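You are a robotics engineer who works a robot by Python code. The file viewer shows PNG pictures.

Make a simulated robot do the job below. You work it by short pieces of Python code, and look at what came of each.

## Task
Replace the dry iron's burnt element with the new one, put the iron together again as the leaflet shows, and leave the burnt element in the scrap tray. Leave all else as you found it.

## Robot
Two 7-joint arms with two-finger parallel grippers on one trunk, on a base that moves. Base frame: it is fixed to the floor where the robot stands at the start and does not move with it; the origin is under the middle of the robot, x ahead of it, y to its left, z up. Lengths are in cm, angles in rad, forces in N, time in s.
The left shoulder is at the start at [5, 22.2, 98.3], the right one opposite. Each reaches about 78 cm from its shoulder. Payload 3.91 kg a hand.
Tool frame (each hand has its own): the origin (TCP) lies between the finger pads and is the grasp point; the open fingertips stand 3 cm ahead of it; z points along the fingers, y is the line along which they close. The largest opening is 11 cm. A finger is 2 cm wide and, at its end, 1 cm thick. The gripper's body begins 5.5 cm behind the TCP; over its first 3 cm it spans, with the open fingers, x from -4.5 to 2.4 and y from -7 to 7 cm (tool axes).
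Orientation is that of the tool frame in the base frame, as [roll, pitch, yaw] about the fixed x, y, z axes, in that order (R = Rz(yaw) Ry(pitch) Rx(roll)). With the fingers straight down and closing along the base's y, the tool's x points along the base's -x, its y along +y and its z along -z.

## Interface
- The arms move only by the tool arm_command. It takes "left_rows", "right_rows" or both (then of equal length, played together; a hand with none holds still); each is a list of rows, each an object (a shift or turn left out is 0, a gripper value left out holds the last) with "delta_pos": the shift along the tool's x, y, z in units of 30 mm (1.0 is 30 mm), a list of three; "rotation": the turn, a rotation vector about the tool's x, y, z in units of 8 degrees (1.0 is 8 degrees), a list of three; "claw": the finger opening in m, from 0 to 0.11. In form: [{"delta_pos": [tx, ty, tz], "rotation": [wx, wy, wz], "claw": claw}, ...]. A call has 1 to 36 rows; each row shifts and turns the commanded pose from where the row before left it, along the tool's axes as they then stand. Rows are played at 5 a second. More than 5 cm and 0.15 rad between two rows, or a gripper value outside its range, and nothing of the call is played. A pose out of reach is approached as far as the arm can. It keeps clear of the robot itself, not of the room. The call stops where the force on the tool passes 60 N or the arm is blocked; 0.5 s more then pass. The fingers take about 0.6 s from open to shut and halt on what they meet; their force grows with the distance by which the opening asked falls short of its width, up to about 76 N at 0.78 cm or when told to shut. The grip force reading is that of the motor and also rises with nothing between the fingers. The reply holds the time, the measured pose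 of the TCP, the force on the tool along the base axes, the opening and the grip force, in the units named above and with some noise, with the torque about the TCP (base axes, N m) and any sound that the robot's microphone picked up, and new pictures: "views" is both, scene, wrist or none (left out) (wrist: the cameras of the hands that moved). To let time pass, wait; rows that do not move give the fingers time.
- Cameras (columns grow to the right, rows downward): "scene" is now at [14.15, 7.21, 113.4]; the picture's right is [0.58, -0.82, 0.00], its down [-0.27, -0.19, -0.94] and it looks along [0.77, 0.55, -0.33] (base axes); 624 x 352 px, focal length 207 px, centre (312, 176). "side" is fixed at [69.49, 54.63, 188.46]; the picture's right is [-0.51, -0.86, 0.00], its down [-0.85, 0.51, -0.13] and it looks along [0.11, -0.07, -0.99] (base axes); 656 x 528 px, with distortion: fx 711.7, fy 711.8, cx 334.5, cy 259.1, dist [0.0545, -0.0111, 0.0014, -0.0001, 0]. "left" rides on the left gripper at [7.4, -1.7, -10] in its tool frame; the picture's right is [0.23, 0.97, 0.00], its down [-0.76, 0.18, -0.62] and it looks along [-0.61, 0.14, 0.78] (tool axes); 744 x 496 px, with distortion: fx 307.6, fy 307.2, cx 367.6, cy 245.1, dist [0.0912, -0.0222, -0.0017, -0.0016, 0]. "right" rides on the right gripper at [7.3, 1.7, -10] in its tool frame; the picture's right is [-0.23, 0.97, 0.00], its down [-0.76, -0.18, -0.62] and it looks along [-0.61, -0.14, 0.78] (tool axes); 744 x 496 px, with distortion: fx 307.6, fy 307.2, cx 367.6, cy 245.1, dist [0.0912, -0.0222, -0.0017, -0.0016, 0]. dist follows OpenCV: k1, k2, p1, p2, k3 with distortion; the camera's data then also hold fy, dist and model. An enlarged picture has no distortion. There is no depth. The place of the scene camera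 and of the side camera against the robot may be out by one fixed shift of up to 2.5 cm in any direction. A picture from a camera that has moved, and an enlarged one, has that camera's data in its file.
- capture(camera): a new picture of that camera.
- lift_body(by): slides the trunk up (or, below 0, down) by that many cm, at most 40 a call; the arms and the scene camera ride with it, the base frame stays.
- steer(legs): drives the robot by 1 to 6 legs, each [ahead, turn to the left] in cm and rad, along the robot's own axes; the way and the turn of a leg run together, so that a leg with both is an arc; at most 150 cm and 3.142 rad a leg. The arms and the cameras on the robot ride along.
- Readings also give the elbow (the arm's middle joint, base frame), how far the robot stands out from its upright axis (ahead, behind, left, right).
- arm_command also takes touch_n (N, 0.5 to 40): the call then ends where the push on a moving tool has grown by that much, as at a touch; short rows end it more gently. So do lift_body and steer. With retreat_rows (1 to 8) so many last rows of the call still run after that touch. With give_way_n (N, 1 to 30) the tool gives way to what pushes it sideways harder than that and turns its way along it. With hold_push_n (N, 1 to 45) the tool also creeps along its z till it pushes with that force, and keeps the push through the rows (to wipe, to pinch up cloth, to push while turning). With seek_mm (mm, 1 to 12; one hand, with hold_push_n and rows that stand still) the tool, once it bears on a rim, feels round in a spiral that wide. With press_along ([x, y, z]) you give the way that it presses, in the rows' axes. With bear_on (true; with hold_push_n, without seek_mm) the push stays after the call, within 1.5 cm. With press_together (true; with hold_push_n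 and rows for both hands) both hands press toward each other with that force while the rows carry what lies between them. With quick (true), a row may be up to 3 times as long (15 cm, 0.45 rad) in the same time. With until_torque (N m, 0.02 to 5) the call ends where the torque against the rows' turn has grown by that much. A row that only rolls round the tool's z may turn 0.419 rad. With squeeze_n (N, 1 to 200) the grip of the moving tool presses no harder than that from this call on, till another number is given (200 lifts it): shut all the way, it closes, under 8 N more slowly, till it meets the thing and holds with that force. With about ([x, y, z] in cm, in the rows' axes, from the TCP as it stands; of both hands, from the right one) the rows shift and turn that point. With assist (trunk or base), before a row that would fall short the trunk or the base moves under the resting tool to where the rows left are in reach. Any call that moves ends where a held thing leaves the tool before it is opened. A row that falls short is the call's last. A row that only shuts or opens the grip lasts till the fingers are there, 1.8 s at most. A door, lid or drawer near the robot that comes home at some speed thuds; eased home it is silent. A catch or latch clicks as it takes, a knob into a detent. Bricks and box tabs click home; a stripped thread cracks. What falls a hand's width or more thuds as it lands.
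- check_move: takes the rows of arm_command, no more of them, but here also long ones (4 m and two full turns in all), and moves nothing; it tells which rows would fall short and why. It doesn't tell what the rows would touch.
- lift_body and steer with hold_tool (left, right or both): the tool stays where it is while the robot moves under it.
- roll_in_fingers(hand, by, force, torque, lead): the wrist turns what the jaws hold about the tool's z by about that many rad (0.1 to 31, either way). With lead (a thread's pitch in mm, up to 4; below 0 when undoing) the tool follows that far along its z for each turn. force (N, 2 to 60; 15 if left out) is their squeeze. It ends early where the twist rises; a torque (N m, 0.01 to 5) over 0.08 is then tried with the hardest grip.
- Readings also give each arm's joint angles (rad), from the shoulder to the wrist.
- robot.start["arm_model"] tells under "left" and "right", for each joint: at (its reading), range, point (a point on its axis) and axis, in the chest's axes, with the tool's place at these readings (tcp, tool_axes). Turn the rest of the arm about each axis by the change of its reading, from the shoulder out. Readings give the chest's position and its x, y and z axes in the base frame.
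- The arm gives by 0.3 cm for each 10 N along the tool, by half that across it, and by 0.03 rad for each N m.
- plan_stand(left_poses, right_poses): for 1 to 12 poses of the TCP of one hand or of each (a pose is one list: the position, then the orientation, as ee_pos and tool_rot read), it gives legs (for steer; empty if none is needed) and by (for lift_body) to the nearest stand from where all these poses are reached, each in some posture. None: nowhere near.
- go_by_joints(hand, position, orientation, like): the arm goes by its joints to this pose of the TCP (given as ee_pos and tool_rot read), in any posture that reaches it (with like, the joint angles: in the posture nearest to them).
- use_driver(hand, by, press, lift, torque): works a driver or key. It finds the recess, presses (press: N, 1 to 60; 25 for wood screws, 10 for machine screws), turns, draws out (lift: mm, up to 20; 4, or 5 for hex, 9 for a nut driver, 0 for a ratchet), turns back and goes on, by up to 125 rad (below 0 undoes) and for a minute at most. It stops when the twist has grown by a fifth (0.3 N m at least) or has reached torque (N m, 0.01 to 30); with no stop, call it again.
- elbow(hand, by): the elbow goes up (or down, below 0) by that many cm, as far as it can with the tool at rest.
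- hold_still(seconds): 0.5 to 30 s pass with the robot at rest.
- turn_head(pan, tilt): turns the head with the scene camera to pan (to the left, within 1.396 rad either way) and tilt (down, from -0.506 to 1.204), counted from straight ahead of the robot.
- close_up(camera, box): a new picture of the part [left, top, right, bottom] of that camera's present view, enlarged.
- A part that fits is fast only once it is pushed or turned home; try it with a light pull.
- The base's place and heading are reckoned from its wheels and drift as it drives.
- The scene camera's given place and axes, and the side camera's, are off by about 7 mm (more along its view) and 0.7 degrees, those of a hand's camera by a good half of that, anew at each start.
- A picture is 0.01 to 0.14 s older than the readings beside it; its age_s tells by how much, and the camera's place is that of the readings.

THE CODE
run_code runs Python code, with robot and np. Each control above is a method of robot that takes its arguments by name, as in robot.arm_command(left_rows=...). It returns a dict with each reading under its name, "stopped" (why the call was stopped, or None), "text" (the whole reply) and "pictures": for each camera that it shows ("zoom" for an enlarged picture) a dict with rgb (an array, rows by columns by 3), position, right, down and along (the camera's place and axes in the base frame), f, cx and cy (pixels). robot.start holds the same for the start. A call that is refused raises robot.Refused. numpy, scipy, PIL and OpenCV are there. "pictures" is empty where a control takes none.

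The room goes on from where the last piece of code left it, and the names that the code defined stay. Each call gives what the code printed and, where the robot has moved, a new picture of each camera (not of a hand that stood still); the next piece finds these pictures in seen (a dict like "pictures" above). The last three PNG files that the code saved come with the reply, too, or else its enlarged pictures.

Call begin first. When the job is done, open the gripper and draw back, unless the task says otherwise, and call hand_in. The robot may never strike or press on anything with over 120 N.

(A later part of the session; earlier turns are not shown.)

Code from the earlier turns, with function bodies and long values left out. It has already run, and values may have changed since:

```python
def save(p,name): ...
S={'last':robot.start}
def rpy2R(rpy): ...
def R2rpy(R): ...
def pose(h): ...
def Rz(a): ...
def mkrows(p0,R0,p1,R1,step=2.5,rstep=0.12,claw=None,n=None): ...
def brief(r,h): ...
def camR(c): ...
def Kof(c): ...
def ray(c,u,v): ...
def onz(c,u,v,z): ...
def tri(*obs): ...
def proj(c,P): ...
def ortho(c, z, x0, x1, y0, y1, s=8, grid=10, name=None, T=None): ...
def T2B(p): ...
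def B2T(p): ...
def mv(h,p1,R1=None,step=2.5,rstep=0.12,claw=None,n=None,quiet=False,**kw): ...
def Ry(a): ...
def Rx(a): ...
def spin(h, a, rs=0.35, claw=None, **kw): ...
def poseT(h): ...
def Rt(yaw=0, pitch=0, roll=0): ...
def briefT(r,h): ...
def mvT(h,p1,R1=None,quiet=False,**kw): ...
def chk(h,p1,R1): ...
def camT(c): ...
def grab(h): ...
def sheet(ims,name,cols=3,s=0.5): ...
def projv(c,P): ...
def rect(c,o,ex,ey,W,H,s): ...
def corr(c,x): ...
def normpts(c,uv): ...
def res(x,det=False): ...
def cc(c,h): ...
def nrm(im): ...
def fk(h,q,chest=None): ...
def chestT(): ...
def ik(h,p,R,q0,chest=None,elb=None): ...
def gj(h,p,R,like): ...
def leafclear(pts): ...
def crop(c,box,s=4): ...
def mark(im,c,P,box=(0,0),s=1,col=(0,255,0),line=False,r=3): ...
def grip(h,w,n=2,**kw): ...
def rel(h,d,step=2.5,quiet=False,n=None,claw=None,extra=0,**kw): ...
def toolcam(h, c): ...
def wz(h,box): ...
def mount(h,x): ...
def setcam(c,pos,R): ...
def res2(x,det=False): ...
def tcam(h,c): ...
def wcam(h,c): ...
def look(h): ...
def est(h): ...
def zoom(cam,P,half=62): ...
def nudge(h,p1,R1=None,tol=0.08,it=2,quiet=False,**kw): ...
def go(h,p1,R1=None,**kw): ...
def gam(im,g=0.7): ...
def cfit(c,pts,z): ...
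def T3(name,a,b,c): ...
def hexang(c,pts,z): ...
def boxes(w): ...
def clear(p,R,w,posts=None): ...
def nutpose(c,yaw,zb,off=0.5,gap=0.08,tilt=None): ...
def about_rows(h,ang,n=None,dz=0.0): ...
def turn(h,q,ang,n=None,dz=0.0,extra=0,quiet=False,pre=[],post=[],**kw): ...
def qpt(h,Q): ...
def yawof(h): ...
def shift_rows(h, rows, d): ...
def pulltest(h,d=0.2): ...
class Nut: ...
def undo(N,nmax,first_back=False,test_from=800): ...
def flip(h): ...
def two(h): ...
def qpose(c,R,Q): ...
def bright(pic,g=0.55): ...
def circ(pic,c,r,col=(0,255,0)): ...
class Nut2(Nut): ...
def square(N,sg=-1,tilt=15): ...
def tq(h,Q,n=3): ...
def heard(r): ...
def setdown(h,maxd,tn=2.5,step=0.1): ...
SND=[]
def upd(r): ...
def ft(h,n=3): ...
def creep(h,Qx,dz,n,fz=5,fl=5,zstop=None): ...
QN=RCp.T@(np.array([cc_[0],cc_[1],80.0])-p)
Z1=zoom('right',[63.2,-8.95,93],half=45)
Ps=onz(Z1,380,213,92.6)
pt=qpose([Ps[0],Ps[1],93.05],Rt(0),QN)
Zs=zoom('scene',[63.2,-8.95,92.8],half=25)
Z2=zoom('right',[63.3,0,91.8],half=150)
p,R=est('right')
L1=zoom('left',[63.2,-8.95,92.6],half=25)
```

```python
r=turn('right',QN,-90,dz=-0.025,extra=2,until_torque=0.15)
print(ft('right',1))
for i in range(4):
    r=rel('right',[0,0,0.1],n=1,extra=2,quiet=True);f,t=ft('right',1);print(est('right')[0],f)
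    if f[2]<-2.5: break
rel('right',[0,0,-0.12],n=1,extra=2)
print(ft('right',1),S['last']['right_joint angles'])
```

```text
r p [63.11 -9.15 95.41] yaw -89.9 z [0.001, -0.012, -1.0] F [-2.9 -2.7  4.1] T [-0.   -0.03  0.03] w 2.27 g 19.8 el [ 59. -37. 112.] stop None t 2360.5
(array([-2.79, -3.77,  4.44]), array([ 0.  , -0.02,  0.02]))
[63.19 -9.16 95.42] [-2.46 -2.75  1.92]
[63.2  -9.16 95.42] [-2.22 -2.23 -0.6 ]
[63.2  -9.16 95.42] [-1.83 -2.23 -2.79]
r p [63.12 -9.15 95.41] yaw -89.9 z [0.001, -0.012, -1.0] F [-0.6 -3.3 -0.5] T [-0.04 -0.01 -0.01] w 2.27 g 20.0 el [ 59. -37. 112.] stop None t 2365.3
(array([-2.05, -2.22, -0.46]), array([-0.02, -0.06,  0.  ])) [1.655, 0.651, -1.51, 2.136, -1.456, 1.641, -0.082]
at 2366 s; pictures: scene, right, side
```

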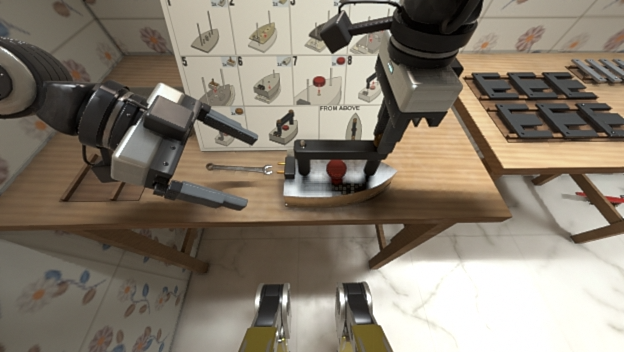

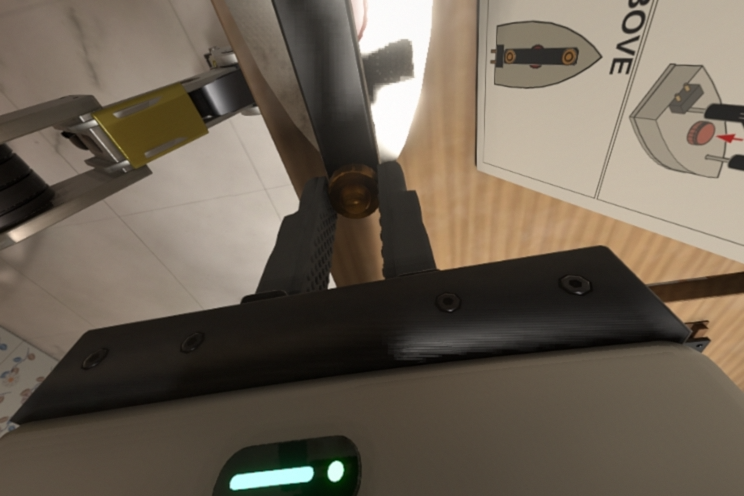

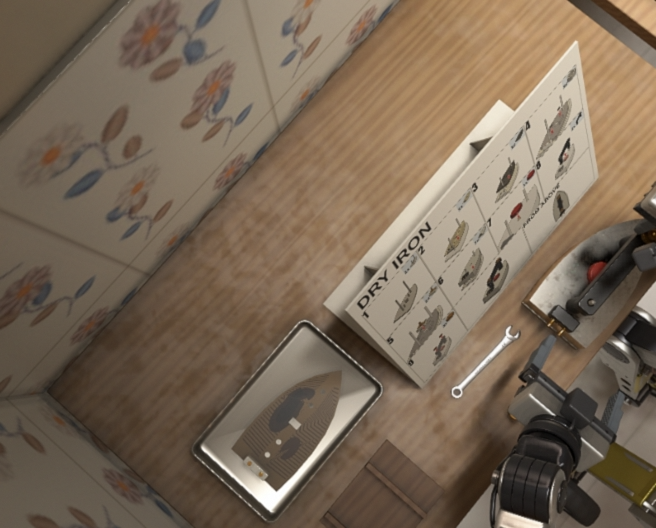

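```python
for i in range(3):
    f,t=ft('right',1)
    if np.linalg.norm(f[:2])<1.0: break
    rel('right',[f[0]*0.025,f[1]*0.025,0],n=1,extra=2,quiet=True)
print(ft('right',1))
for i in range(4):
    r=rel('right',[0,0,0.1],n=1,extra=2,quiet=True);f,t=ft('right',1);print(est('right')[0],f)
    if f[2]<-3.5: break
rel('right',[0,0,-0.18],n=1,extra=2)
eng=f[2]<-3.5
if eng:
    grip('right',0.032,2)
Z2=zoom('right',[63.2,-9.0,93],half=50);save(bright(Z2,0.6),'b.png');print(Z2['tool'][0])
L1=zoom('left',[63.2,-8.95,92.6],half=25);save(bright(L1,0.6),'a.png')
```

```text
(array([-0.36,  0.16, -3.12]), array([-0.02,  0.01, -0.02]))
[63.18 -9.16 95.43] [-2.45  0.27 -5.85]
r p [63.12 -9.15 95.41] yaw -89.8 z [-0.001, -0.01, -1.0] F [-0.7  0.5 -0.8] T [0.   0.04 0.01] w 2.27 g 19.6 el [ 59. -37. 112.] stop None t 2369.9
r p [63.12 -9.15 95.41] yaw -89.8 z [-0.001, -0.01, -1.0] F [ 0.3 -0.4  0.8] T [-0.01  0.    0.  ] w 3.24 g 0.2 el [ 59. -37. 112.] stop None t 2370.7
[63.13 -9.1  95.37]
at 2371 s; pictures: scene, right, side, b.png, a.png
```

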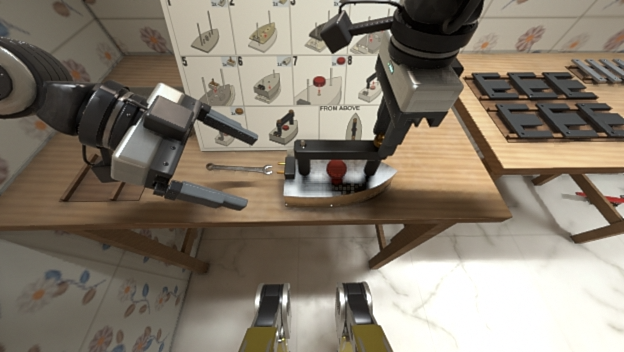

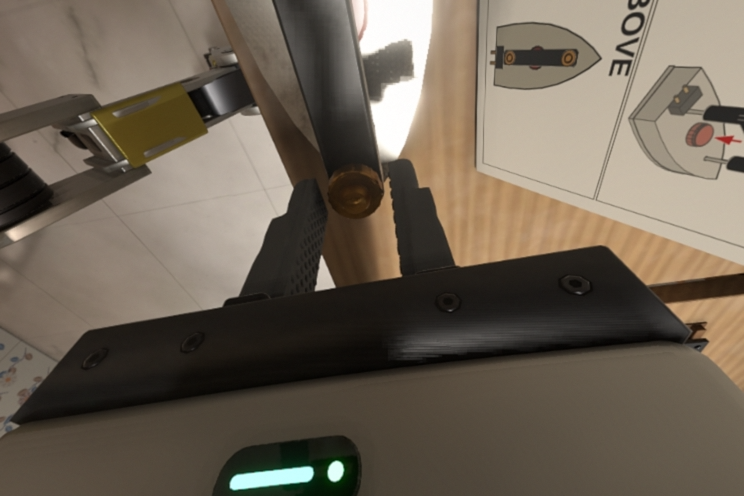

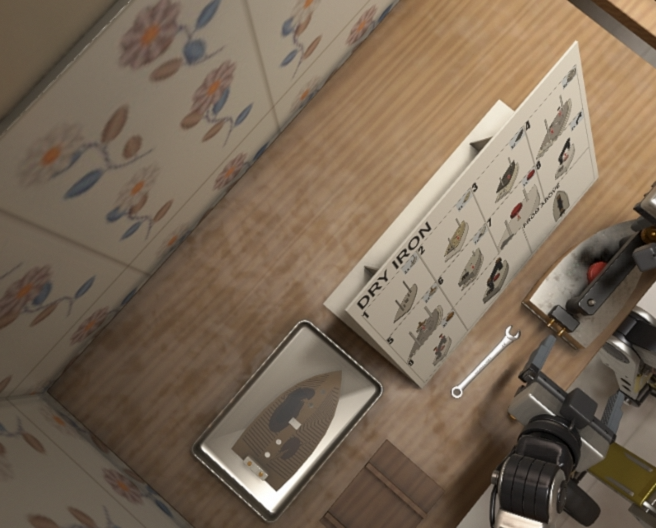

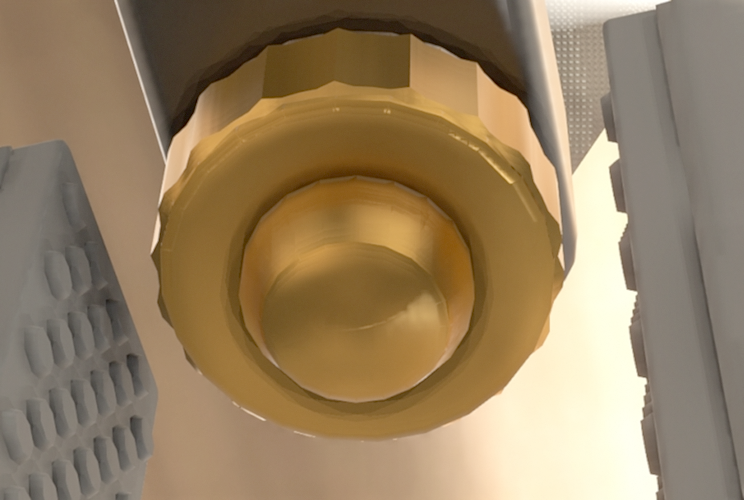

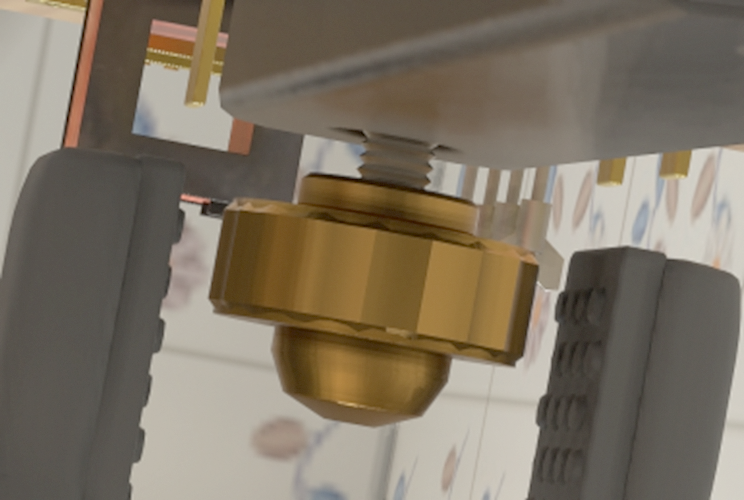

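```python
c=cfit(Z2,[(345,100),(160,255),(559,255),(355,437),(240,405),(475,405),(215,143),(490,150)],93.25);print(c)
nudge('right',np.array([c[0][0],c[0][1],95.42]),Rt(-60),tol=0.06,it=2)
mvT('left',[59.2,17,94],Rt(-90,50),step=1.5)
r=upd(robot.roll_in_fingers(hand='right',by=12.5,force=15,lead=1.0));briefT(r,'right')
L1=zoom('left',[63.2,-8.95,92.6],half=25);save(bright(L1,0.6),'a.png')
Z2=zoom('right',[63.2,-9.0,93],half=50);save(bright(Z2,0.6),'b.png');print(Z2['tool'][0])
```

```text
(array([63.11, -9.03, 93.25]), np.float64(1.183), 0.02)
r p [63.04 -9.07 95.57] yaw -60.1 z [-0.005, -0.005, -1.0] F [-0.1  0.   0. ] T [-0.01 -0.01  0.02] w 3.24 g 0.0 el [ 59. -37. 112.] stop None t 2373.9
   est [63.08 -9.04 95.54]
l p [59.19 17.14 94.  ] yaw -90.1 z [-0.001, -0.768, -0.641] F [-0.4 -0.3  0.6] T [ 0.01 -0.01  0.  ] w 10.01 g 0.2 el [ 40.  53. 108.] stop None t 2374.9
r p [63.11 -8.95 95.35] yaw 123.4 z [0.003, 0.014, -1.0] F [-0.1  0.   0.4] T [-0.   -0.01  0.02] w 3.79 g 0.1 el [ 59. -37. 107.] stop None t 2412.6
   >> fingers rolled: 12.497
   >> strokes: 5
[63.04 -8.88 95.32]
at 2413 s; pictures: scene, right, left, side, a.png, b.png
```

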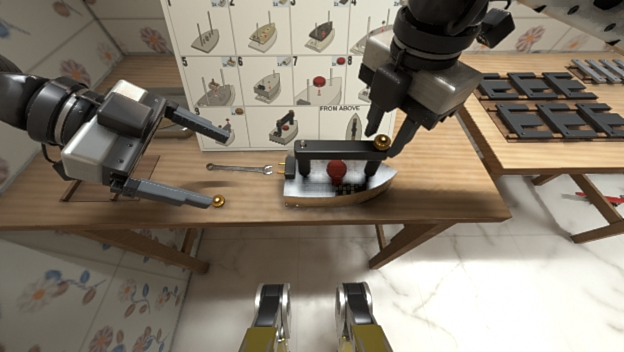

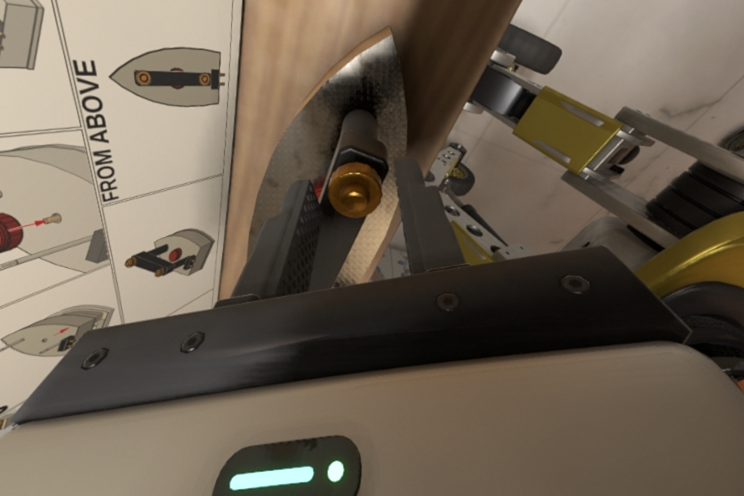

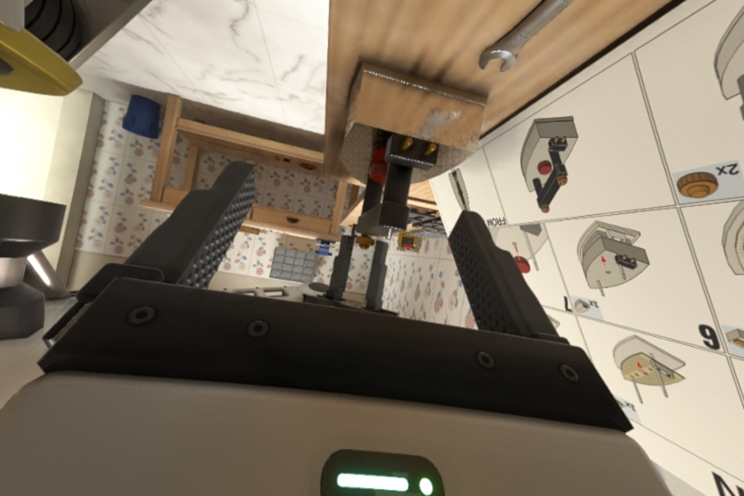

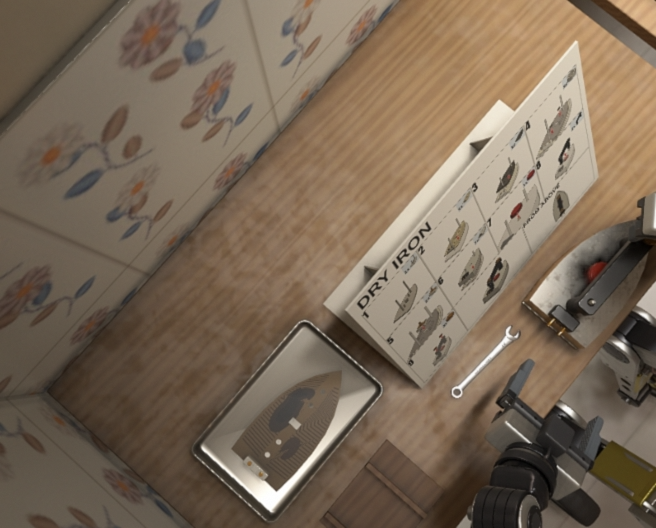

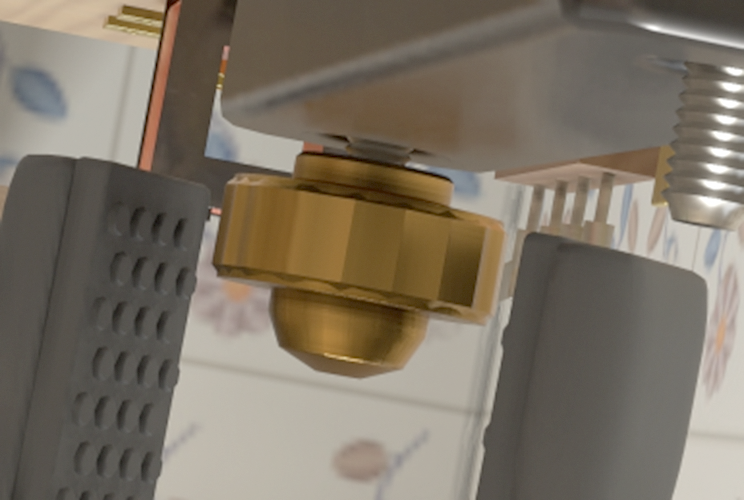

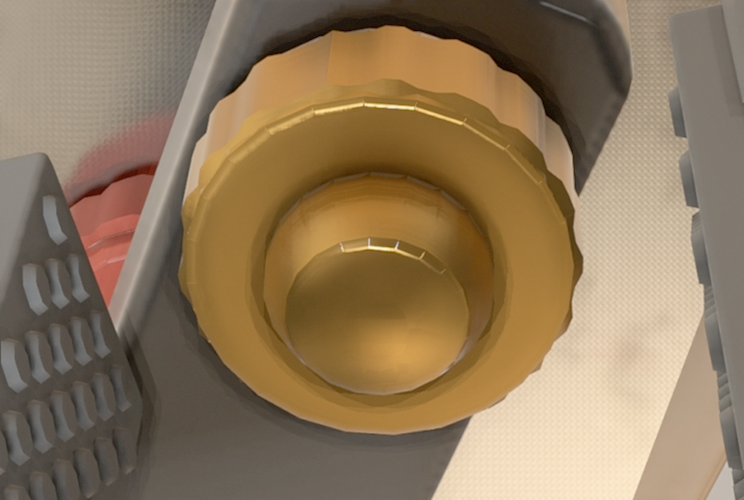

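```python
c=cfit(Z2,[(366,102),(272,130),(467,122),(193,262),(568,262),(385,434),(265,400),(505,395)],93.03);print(c)
nudge('right',np.array([c[0][0],c[0][1],95.25]),Rt(yawof('right')),tol=0.06,it=2)
r=upd(robot.roll_in_fingers(hand='right',by=15,force=15,lead=1.0));briefT(r,'right')
L1=zoom('left',[63.2,-8.95,92.4],half=25);save(bright(L1,0.6),'a.png')
Z2=zoom('right',[63.2,-9.0,92.8],half=50);save(bright(Z2,0.6),'b.png');print(Z2['tool'][0],r['right_joint angles'])
```

```text
(array([63.09, -8.85, 93.03]), np.float64(1.159), 0.01)
r p [63.11 -8.87 95.26] yaw 123.3 z [-0.005, -0.006, -1.0] F [-0.4 -0.6 -0.3] T [ 0.01 -0.03 -0.01] w 3.79 g 0.0 el [ 59. -37. 109.] stop None t 2413.6
   est [63.02 -8.82 95.28]
r p [62.96 -9.08 95.15] yaw 161.6 z [0.0, 0.007, -1.0] F [-0.1 -0.4 -0.2] T [0.01 0.03 0.02] w 3.77 g 0.0 el [ 59. -36. 105.] stop it turns too hard, or the strokes slip, at about 0.32 N m t 2482.8
   >> fingers rolled: 12.601
   >> strokes: 8
   >> stopped: it turns too hard, or the strokes slip, at about 0.32 N m
[62.98 -8.98 95.14] [1.342, 0.606, -1.18, 2.147, -1.588, 1.881, 1.82]
at 2483 s; pictures: scene, right, side, a.png, b.png
```

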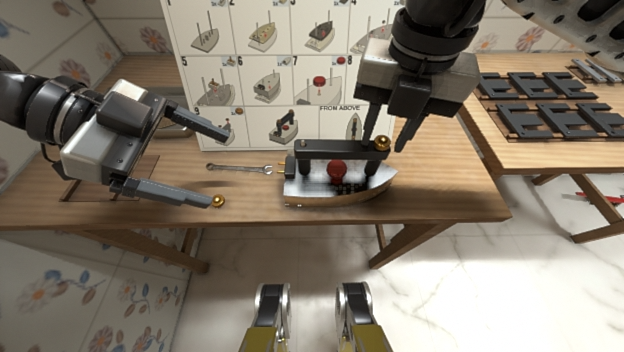

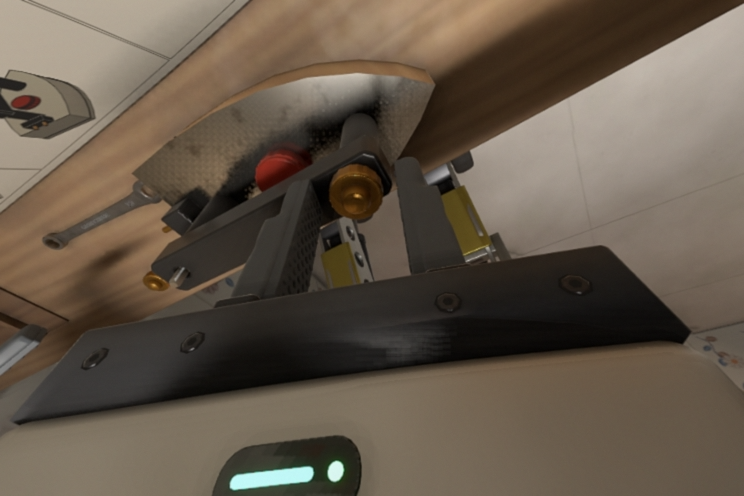

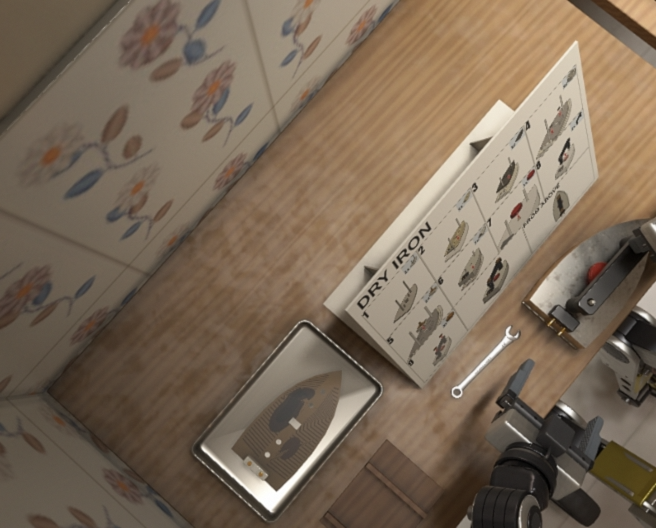

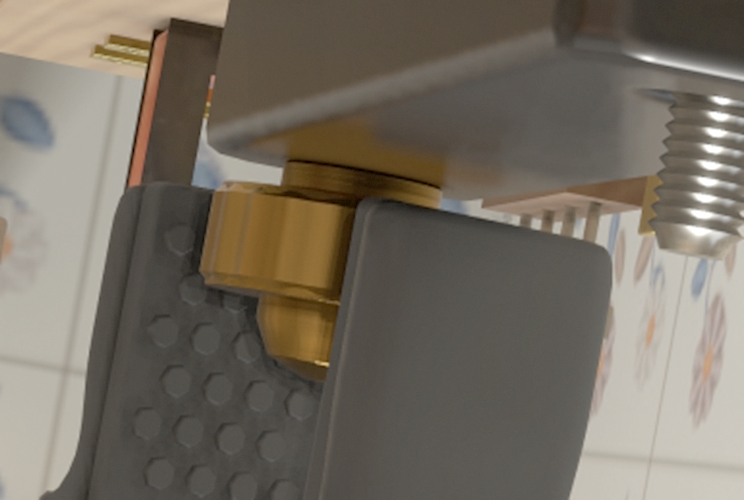

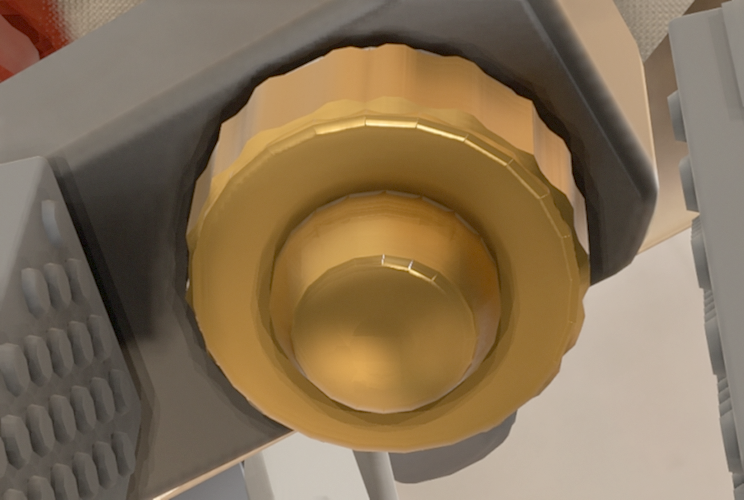

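```python
rel('right',[0,0,6],step=1.5)
r=spin('right',np.radians(-198.4),claw=0.036);briefT(r,'right');print(r['right_joint angles'])
mvT('left',[57,28,100],Rt(-90,20),step=2.5,claw=0.05)
mvT('left',[50,38,104],Rt(-60),step=2.5)
mvT('right',[59.5,19.35,100],Rt(0),step=2.5)
go('right',[59.5,19.35,87],Rt(0),step=2)
Z1=zoom('right',[59.5,19.35,80.8],half=50);save(bright(Z1,0.8),'a.png');print(SND)
```

```text
r p [ 63.11  -9.16 101.04] yaw 161.6 z [0.0, 0.007, -1.0] F [ 0.4 -0.4 -0.3] T [ 0.02  0.02 -0.02] w 3.77 g 0.0 el [ 59. -37. 113.] stop None t 2484.1
r p [ 63.09  -9.   101.11] yaw 0.2 z [-0.001, 0.008, -1.0] F [-0.6  0.   0. ] T [-0.02  0.02  0.03] w 3.73 g 0.0 el [ 59. -37. 114.] stop None t 2487.1
[1.682, 0.637, -1.342, 2.096, -1.34, 1.77, -1.651]
l p [ 56.92  28.11 100.13] yaw -89.6 z [0.005, -0.347, -0.938] F [-0.4 -0.3  0.5] T [-0.05 -0.   -0.02] w 7.19 g 0.0 el [ 36.  53. 111.] stop None t 2489.2
l p [ 50.07  37.86 103.99] yaw -60.2 z [-0.002, 0.002, -1.0] F [0.  0.7 1. ] T [ 0.01 -0.01  0.  ] w 5.09 g 0.0 el [ 27.  52. 114.] stop None t 2491.5
r p [59.55 19.34 99.94] yaw -0.0 z [0.0, 0.002, -1.0] F [ 0.2 -0.8  0.4] T [ 0.01 -0.01 -0.02] w 3.72 g 0.1 el [ 61.  -9. 116.] stop None t 2494.6
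r p [59.45 19.41 86.96] yaw -0.1 z [0.003, -0.001, -1.0] F [-0.3  0.1 -0.2] T [-0.03  0.02 -0.01] w 3.72 g 0.1 el [ 62.  -9. 109.] stop None t 2496.5
   est [59.49 19.41 86.97]
[(1936.7, 'heard: snap, pop'), (2047.3, 'heard: pop'), (2114.8, 'heard: snap'), (2234.5, 'heard: snap')]
at 2496 s; pictures: scene, right, left, side, a.png
```

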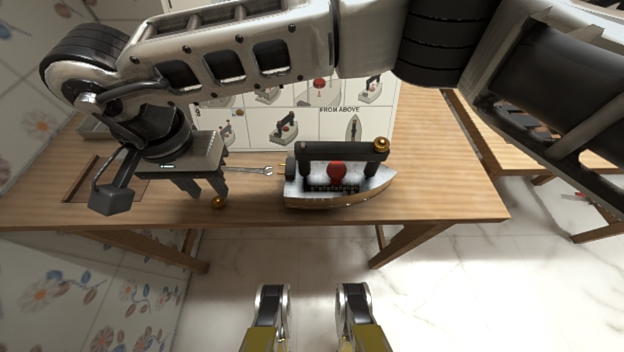

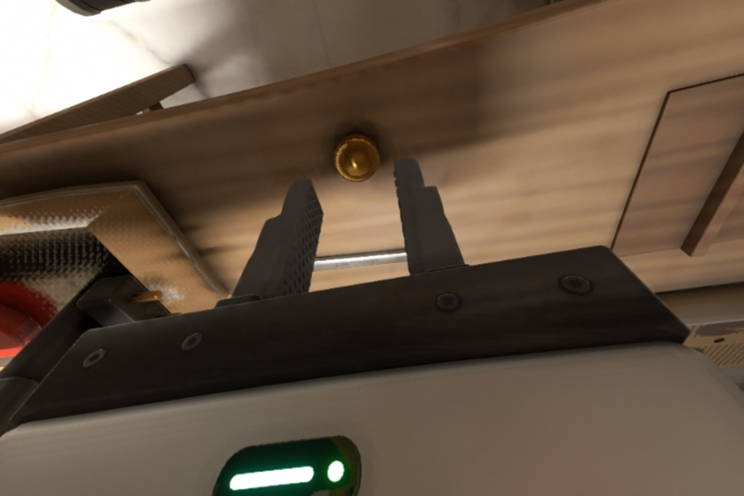

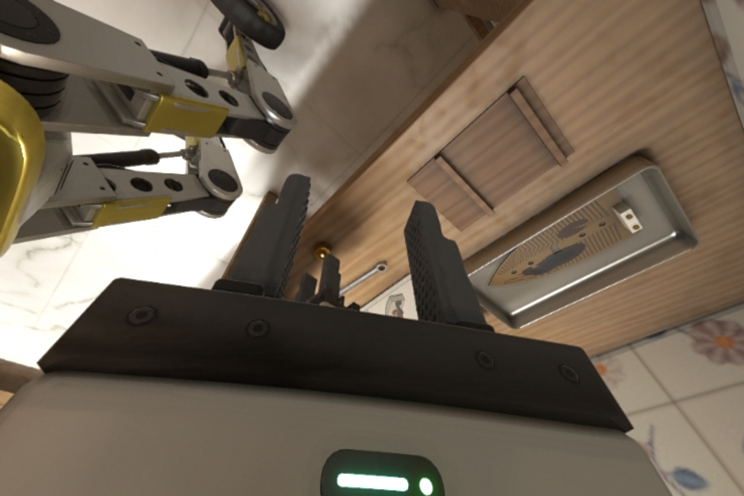

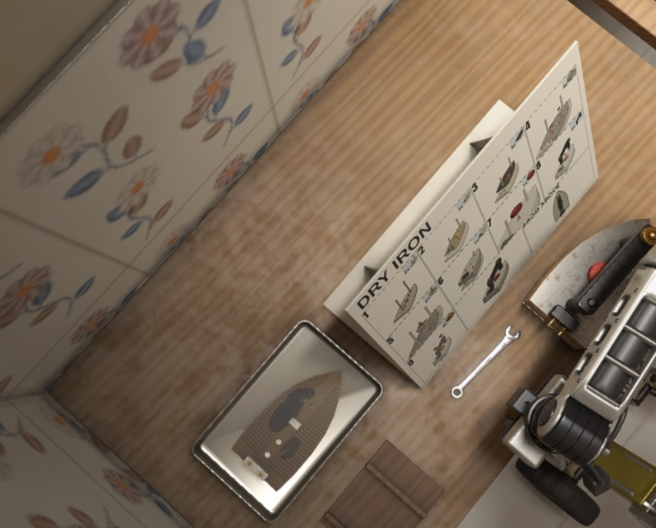

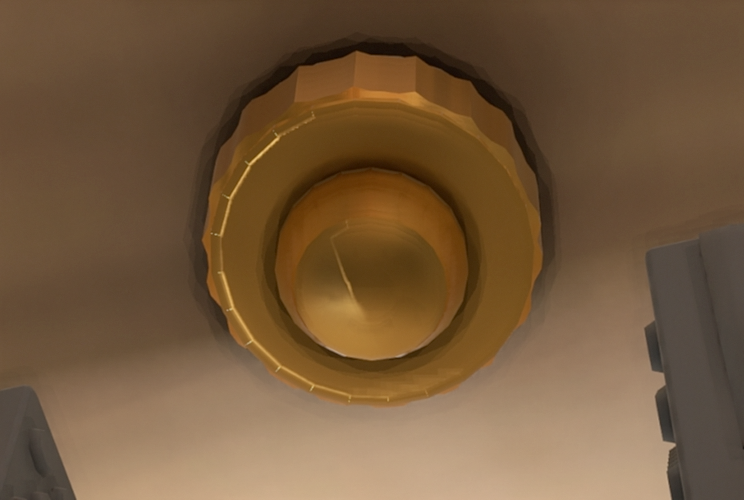

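```python
cp=[(219,235),(220,272),(229,197),(250,162),(279,134),(313,116),(231,309),(251,341),(312,387),(388,402),(428,395),(532,250),(480,140)]
c=cfit(Z1,cp,81.03);print(c)
go('right',[c[0][0],c[0][1],83.2],Rt(0),step=0.7,touch_n=3)
grip('right',0.03,1);grip('right',0.0,2,squeeze_n=20)
Z2=zoom('right',[c[0][0],c[0][1],80.9],half=55);save(bright(Z2,0.8),'a.png');print(Z2['tool'][0]);ZN=Z2
rel('right',[0,0,2],step=0.7)
rel('right',[0,0,15],step=2)
mvT('right',[63.4,3.05,100],Rt(0),step=2)
go('right',[63.4,3.05,99.5],Rt(0),step=0.7)
Z1=zoom('right',[63.4,3.05,93],half=45);save(bright(Z1,0.6),'c.png')
mvT('left',[58,27,100],Rt(-90,20),step=2.5,claw=0.1)
mvT('left',[59.2,18,94],Rt(-90,50),step=1.5,touch_n=6)
```

```text
(array([59.5 , 19.39, 81.03]), np.float64(1.155), 0.006)
r p [59.4  19.15 83.19] yaw 0.2 z [0.004, 0.006, -1.0] F [-0.3 -0.8 -0.6] T [ 0.   -0.02  0.  ] w 3.73 g 0.0 el [ 61.  -9. 107.] stop None t 2500.6
   est [59.41 19.23 83.19]
r p [59.42 19.15 83.19] yaw 0.1 z [0.004, 0.006, -1.0] F [ 0.8  0.2 -0.7] T [-0.02 -0.05  0.02] w 3.12 g 0.2 el [ 61.  -9. 107.] stop None t 2501.2
r p [59.42 19.15 83.17] yaw 0.1 z [0.004, 0.006, -1.0] F [-0.5 -0.2  0. ] T [0.01 0.01 0.  ] w 2.26 g 19.9 el [ 61.  -9. 107.] stop None t 2502.4
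[59.43 19.22 83.17]
r p [59.31 19.31 85.39] yaw 0.1 z [0.004, 0.006, -1.0] F [-0.1 -0.9  0.2] T [-0.   -0.04  0.  ] w 2.26 g 20.5 el [ 61.  -9. 108.] stop None t 2503.4
r p [ 59.27  19.09 100.01] yaw 0.2 z [0.004, 0.007, -1.0] F [-0.8 -0.2  0.3] T [ 0.02 -0.01  0.  ] w 2.26 g 20.4 el [ 61. -10. 116.] stop None t 2505.5
r p [ 63.51   3.39 100.27] yaw 0.2 z [-0.004, -0.007, -1.0] F [-0.   0.2 -1.1] T [ 0.    0.01 -0.03] w 2.26 g 20.0 el [ 64. -25. 115.] stop None t 2507.7
r p [63.4   2.96 99.64] yaw -0.4 z [-0.003, 0.004, -1.0] F [-0.9 -0.4 -1. ] T [ 0.01 -0.03  0.02] w 2.26 g 19.8 el [ 63. -26. 115.] stop None t 2509.5
   est [63.4   3.   99.58]
l p [58.14 27.05 99.68] yaw -89.9 z [-0.003, -0.341, -0.94] F [-0.3  0.1  0.1] T [-0.    0.05  0.01] w 10.05 g 0.1 el [ 38.  53. 110.] stop None t 2511.2
l p [59.19 18.02 94.22] yaw -90.0 z [0.002, -0.763, -0.646] F [0.6 0.4 0. ] T [ 0.01 -0.01  0.02] w 10.05 g 0.1 el [ 39.  53. 108.] stop None t 2516.0
at 2516 s; pictures: scene, right, left, side, a.png, c.png
```

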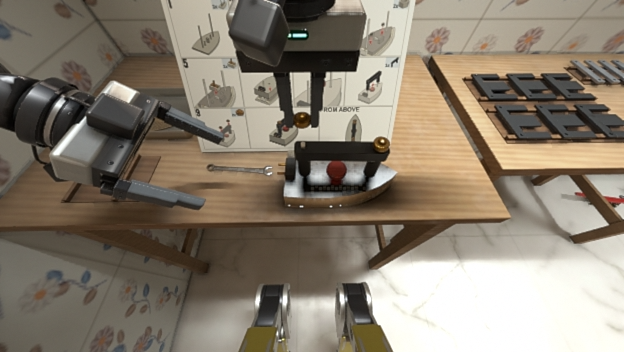

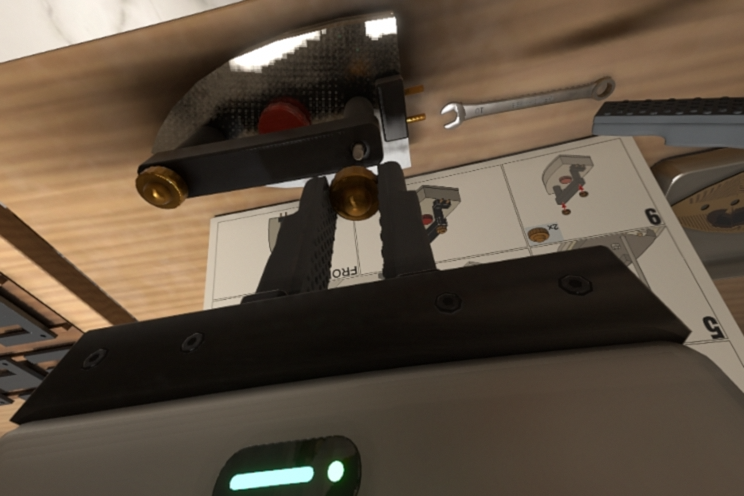

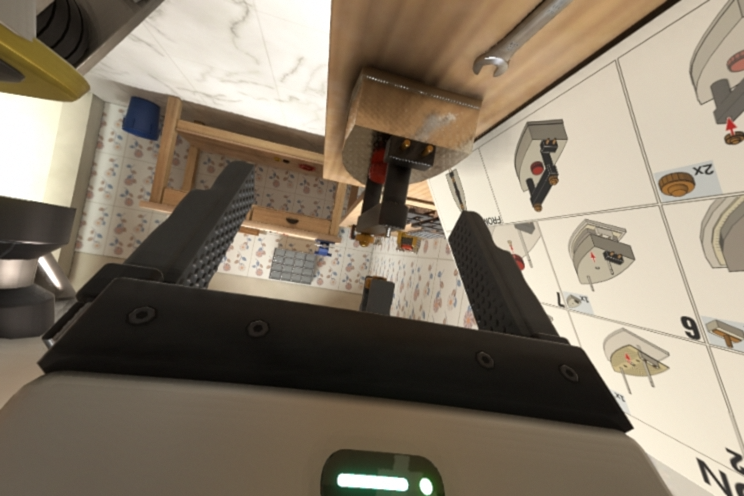

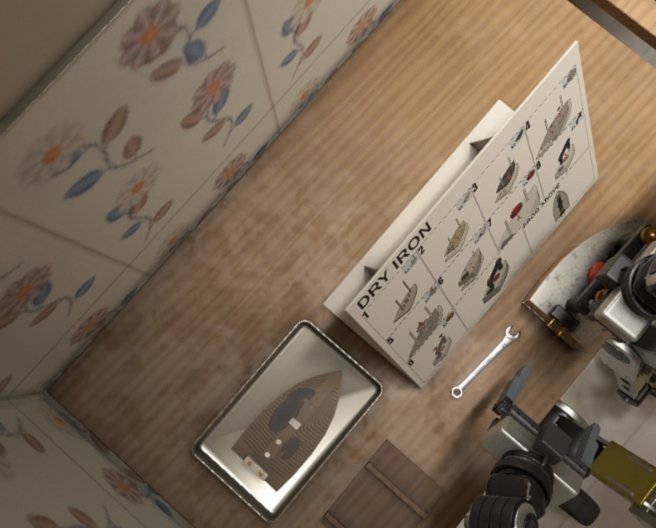

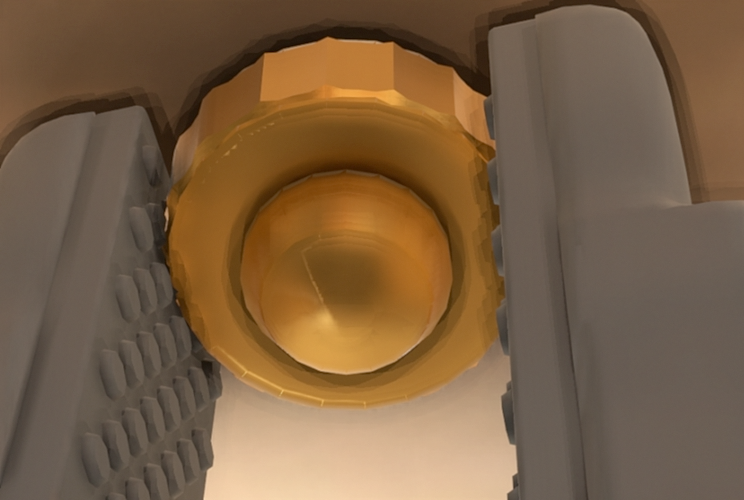

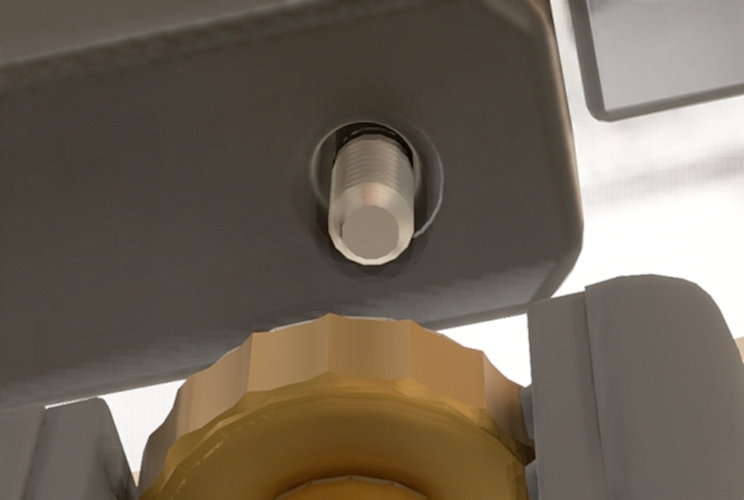

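```python
ct=cfit(ZN,[(324,402),(363,403),(283,393),(245,372),(215,343),(178,250),(240,140),(330,106),(400,115),(460,375)],81.03);print(ct)
p,R=ZN['tool'];QN2=R.T@(np.array([ct[0][0],ct[0][1],80.0])-p);print(QN2)
Ps=onz(Z1,370,232,92.6);p,R=Z1['tool'];print(Ps,p+R@QN2)
pt=qpose([Ps[0],Ps[1],93.1],Rt(0),QN2)
go('right',pt,Rt(0),step=0.5,touch_n=3)
p,R=est('right');print(p+R@QN2)
L1=zoom('left',[63.4,3.05,92.9],half=30);save(bright(L1,0.6),'a.png')
Zs=zoom('scene',[63.4,3.05,92.8],half=25);save(bright(Zs,0.7),'c.png')
```

```text
(array([59.5 , 19.25, 81.03]), np.float64(1.147), 0.01)
[-0.07  0.02  3.17]
[63.45  3.02 92.6 ] [63.46  3.02 96.41]
r p [63.37  2.95 96.34] yaw -0.2 z [0.003, 0.006, -1.0] F [-0.2 -0.7 -0.7] T [ 0.03 -0.02  0.  ] w 2.26 g 19.9 el [ 64. -26. 113.] stop None t 2518.8
   est [63.38  3.04 96.29]
[63.46  3.07 93.12]
at 2519 s; pictures: scene, right, side, a.png, c.png
```

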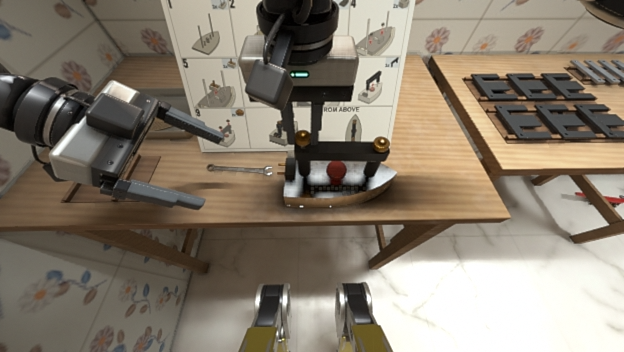

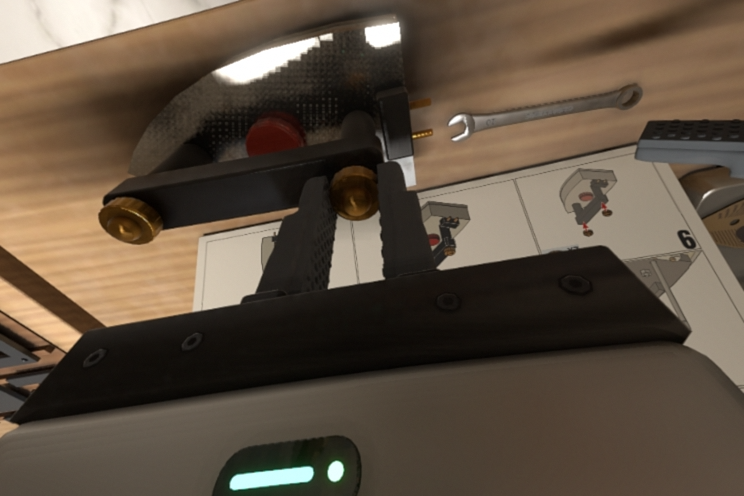

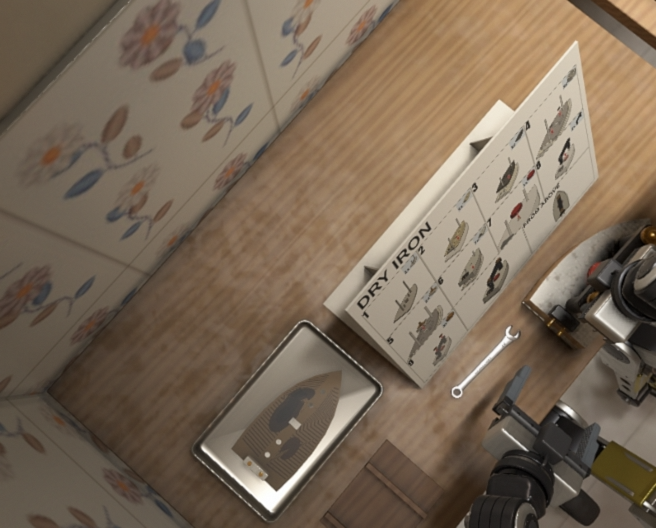

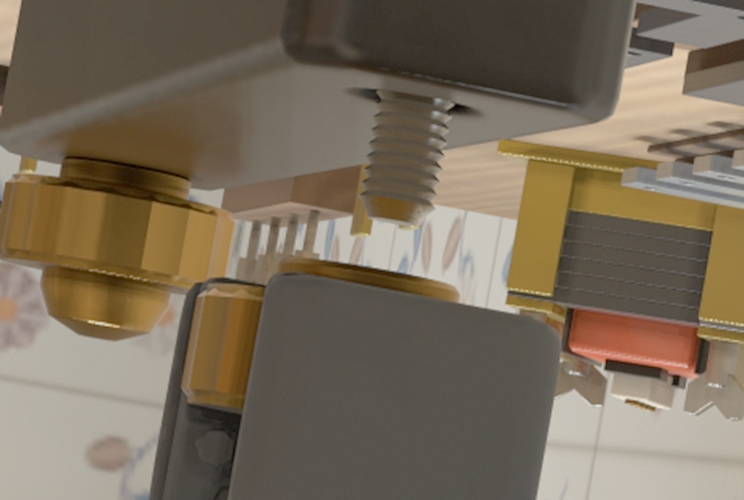

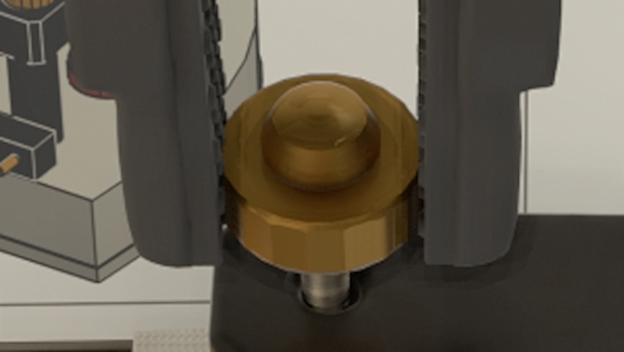

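```python
rel('right',[0.1,-0.04,-0.1],n=1,extra=2)
L1=zoom('left',[63.4,3.05,92.9],half=30);save(bright(L1,0.6),'b.png')
creep('right',QN2,-0.08,14,fz=2.5,fl=3.5,zstop=92.05)
L1=zoom('left',[63.4,3.05,92.6],half=30);save(bright(L1,0.6),'a.png')
```

```text
r p [63.57  2.97 96.26] yaw -0.2 z [0.003, 0.006, -1.0] F [0.4 0.2 0. ] T [-0.03 -0.01  0.01] w 2.26 g 20.4 el [ 64. -26. 113.] stop None t 2519.5
[63.62  2.99 93.02] [ 0.11 -0.02 -0.38] [-0.02  0.02  0.01]
[63.57  2.87 92.88] [-0.32  0.15 -0.25] [0.   0.   0.01]
[63.57  2.87 92.88] [ 0.06  0.01 -0.24] [-0.01 -0.01  0.01]
[63.59  2.93 92.75] [ 0.3   0.21 -0.2 ] [-0.02  0.01 -0.02]
[63.56  2.91 92.69] [-0.06  0.17 -0.02] [ 0.03  0.01 -0.02]
[63.52  2.95 92.63] [-0.26  0.59  1.42] [0.03 0.06 0.04]
[63.53  2.96 92.49] [-0.18  0.69 -0.33] [-0.03 -0.01  0.  ]
[63.62  2.94 92.45] [-0.13  0.12 -0.44] [0.   0.   0.01]
[63.43  3.09 92.29] [ 1.32  1.46 -0.05] [ 0.04 -0.07  0.01]
[63.49  3.01 92.19] [ 0.38  0.35 -0.09] [ 0.09 -0.08 -0.05]
[63.49  3.02 92.19] [ 0.59  0.95 -0.07] [ 0.03 -0.03  0.02]
[63.49  3.02 92.18] [ 0.56 -0.39  5.2 ] [ 0.03 -0.02 -0.05]
at 2540 s; pictures: scene, right, side, b.png, a.png
```

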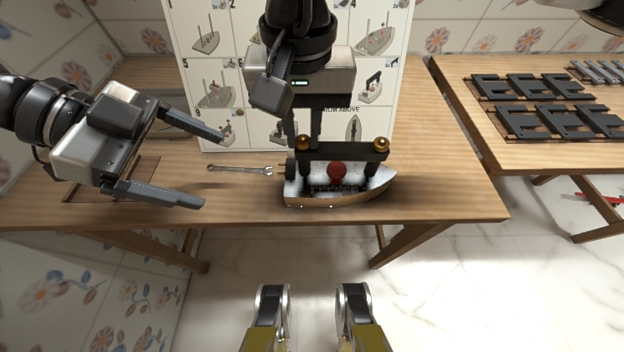

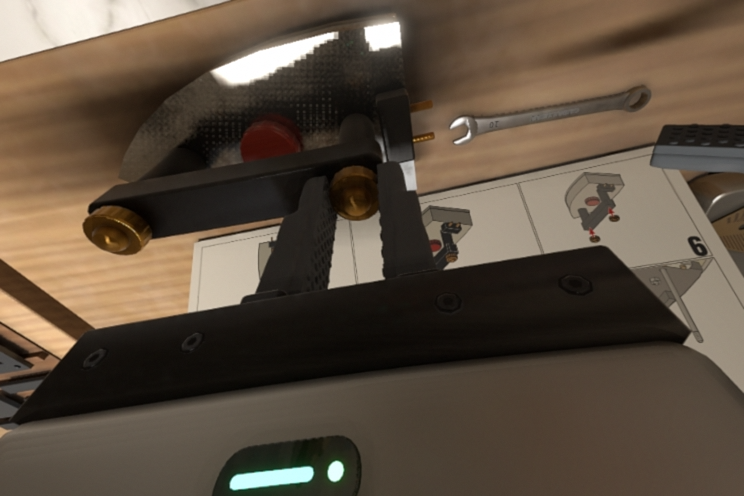

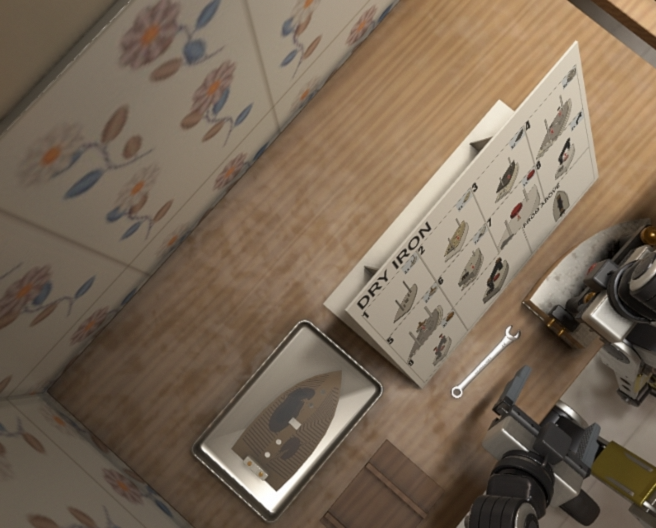

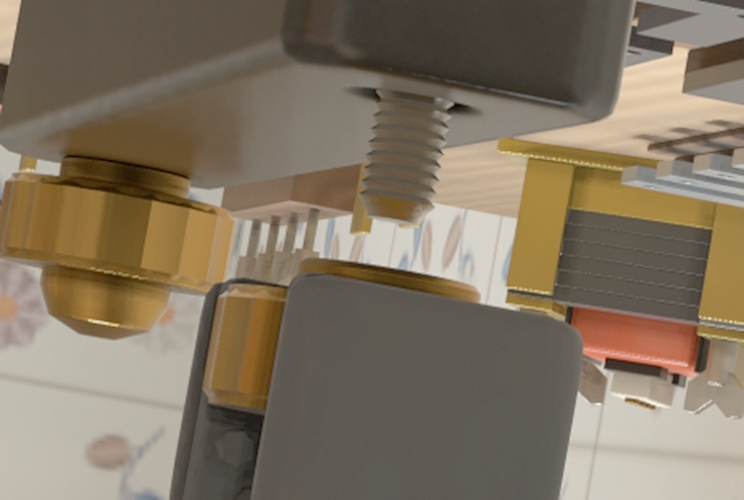

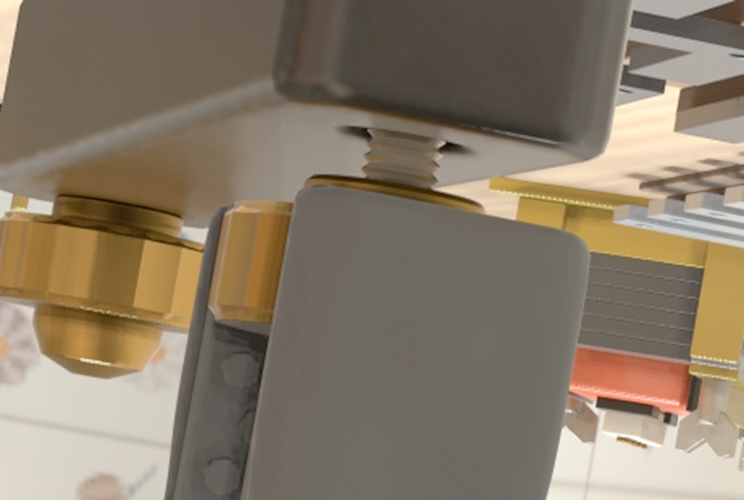

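```python
mvT('left',[59.2,23,95],Rt(-90,50),step=1.5)
r=turn('right',QN2,-90,dz=-0.025,extra=2,until_torque=0.15)
for i in range(3):
    f,t=ft('right',1)
    if np.linalg.norm(f[:2])<1.0: break
    rel('right',[f[0]*0.025,f[1]*0.025,0],n=1,extra=2,quiet=True)
print(ft('right',1))
for i in range(6):
    r=rel('right',[0,0,0.1],n=1,extra=2,quiet=True);f,t=ft('right',1);print(est('right')[0],f)
    if f[2]<-3.5: break
rel('right',[0,0,-0.18],n=1,extra=2)
eng=f[2]<-3.5
if eng:
    grip('right',0.032,2)
Z2=zoom('right',[63.45,3.0,93],half=50);save(bright(Z2,0.6),'b.png');print(Z2['tool'][0],eng)
L1=zoom('left',[63.45,3.0,92.6],half=25);save(bright(L1,0.6),'a.png')
```

```text
l p [58.86 22.95 94.95] yaw -89.9 z [0.004, -0.771, -0.636] F [ 1.  -0.1  0.2] T [ 0.   -0.02 -0.03] w 10.05 g 0.1 el [ 35.  53. 111.] stop None t 2541.2
r p [63.47  2.93 95.36] yaw -90.3 z [0.005, -0.002, -1.0] F [-2.9 -0.2  3.4] T [-0.03 -0.01  0.05] w 2.26 g 20.0 el [ 63. -26. 113.] stop None t 2544.3
(array([-0.65, -0.07,  3.29]), array([0.  , 0.  , 0.04]))
[63.46  2.94 95.33] [-0.01  0.03 -0.04]
[63.46  2.94 95.33] [-0.23  0.35 -2.94]
[63.47  2.95 95.33] [-0.48 -2.83 -5.92]
r p [63.47  2.93 95.36] yaw -90.2 z [0.005, -0.003, -1.0] F [-1.1 -0.7 -0.4] T [-0.05  0.02 -0.07] w 2.26 g 20.2 el [ 63. -26. 113.] stop None t 2552.0
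r p [63.46  2.94 95.36] yaw -90.2 z [0.005, -0.003, -1.0] F [0.8 0.1 0. ] T [-0.   -0.03 -0.02] w 3.28 g 0.0 el [ 63. -26. 113.] stop None t 2552.8
[63.46  2.96 95.33] True
at 2553 s; pictures: scene, right, left, side, b.png, a.png
```

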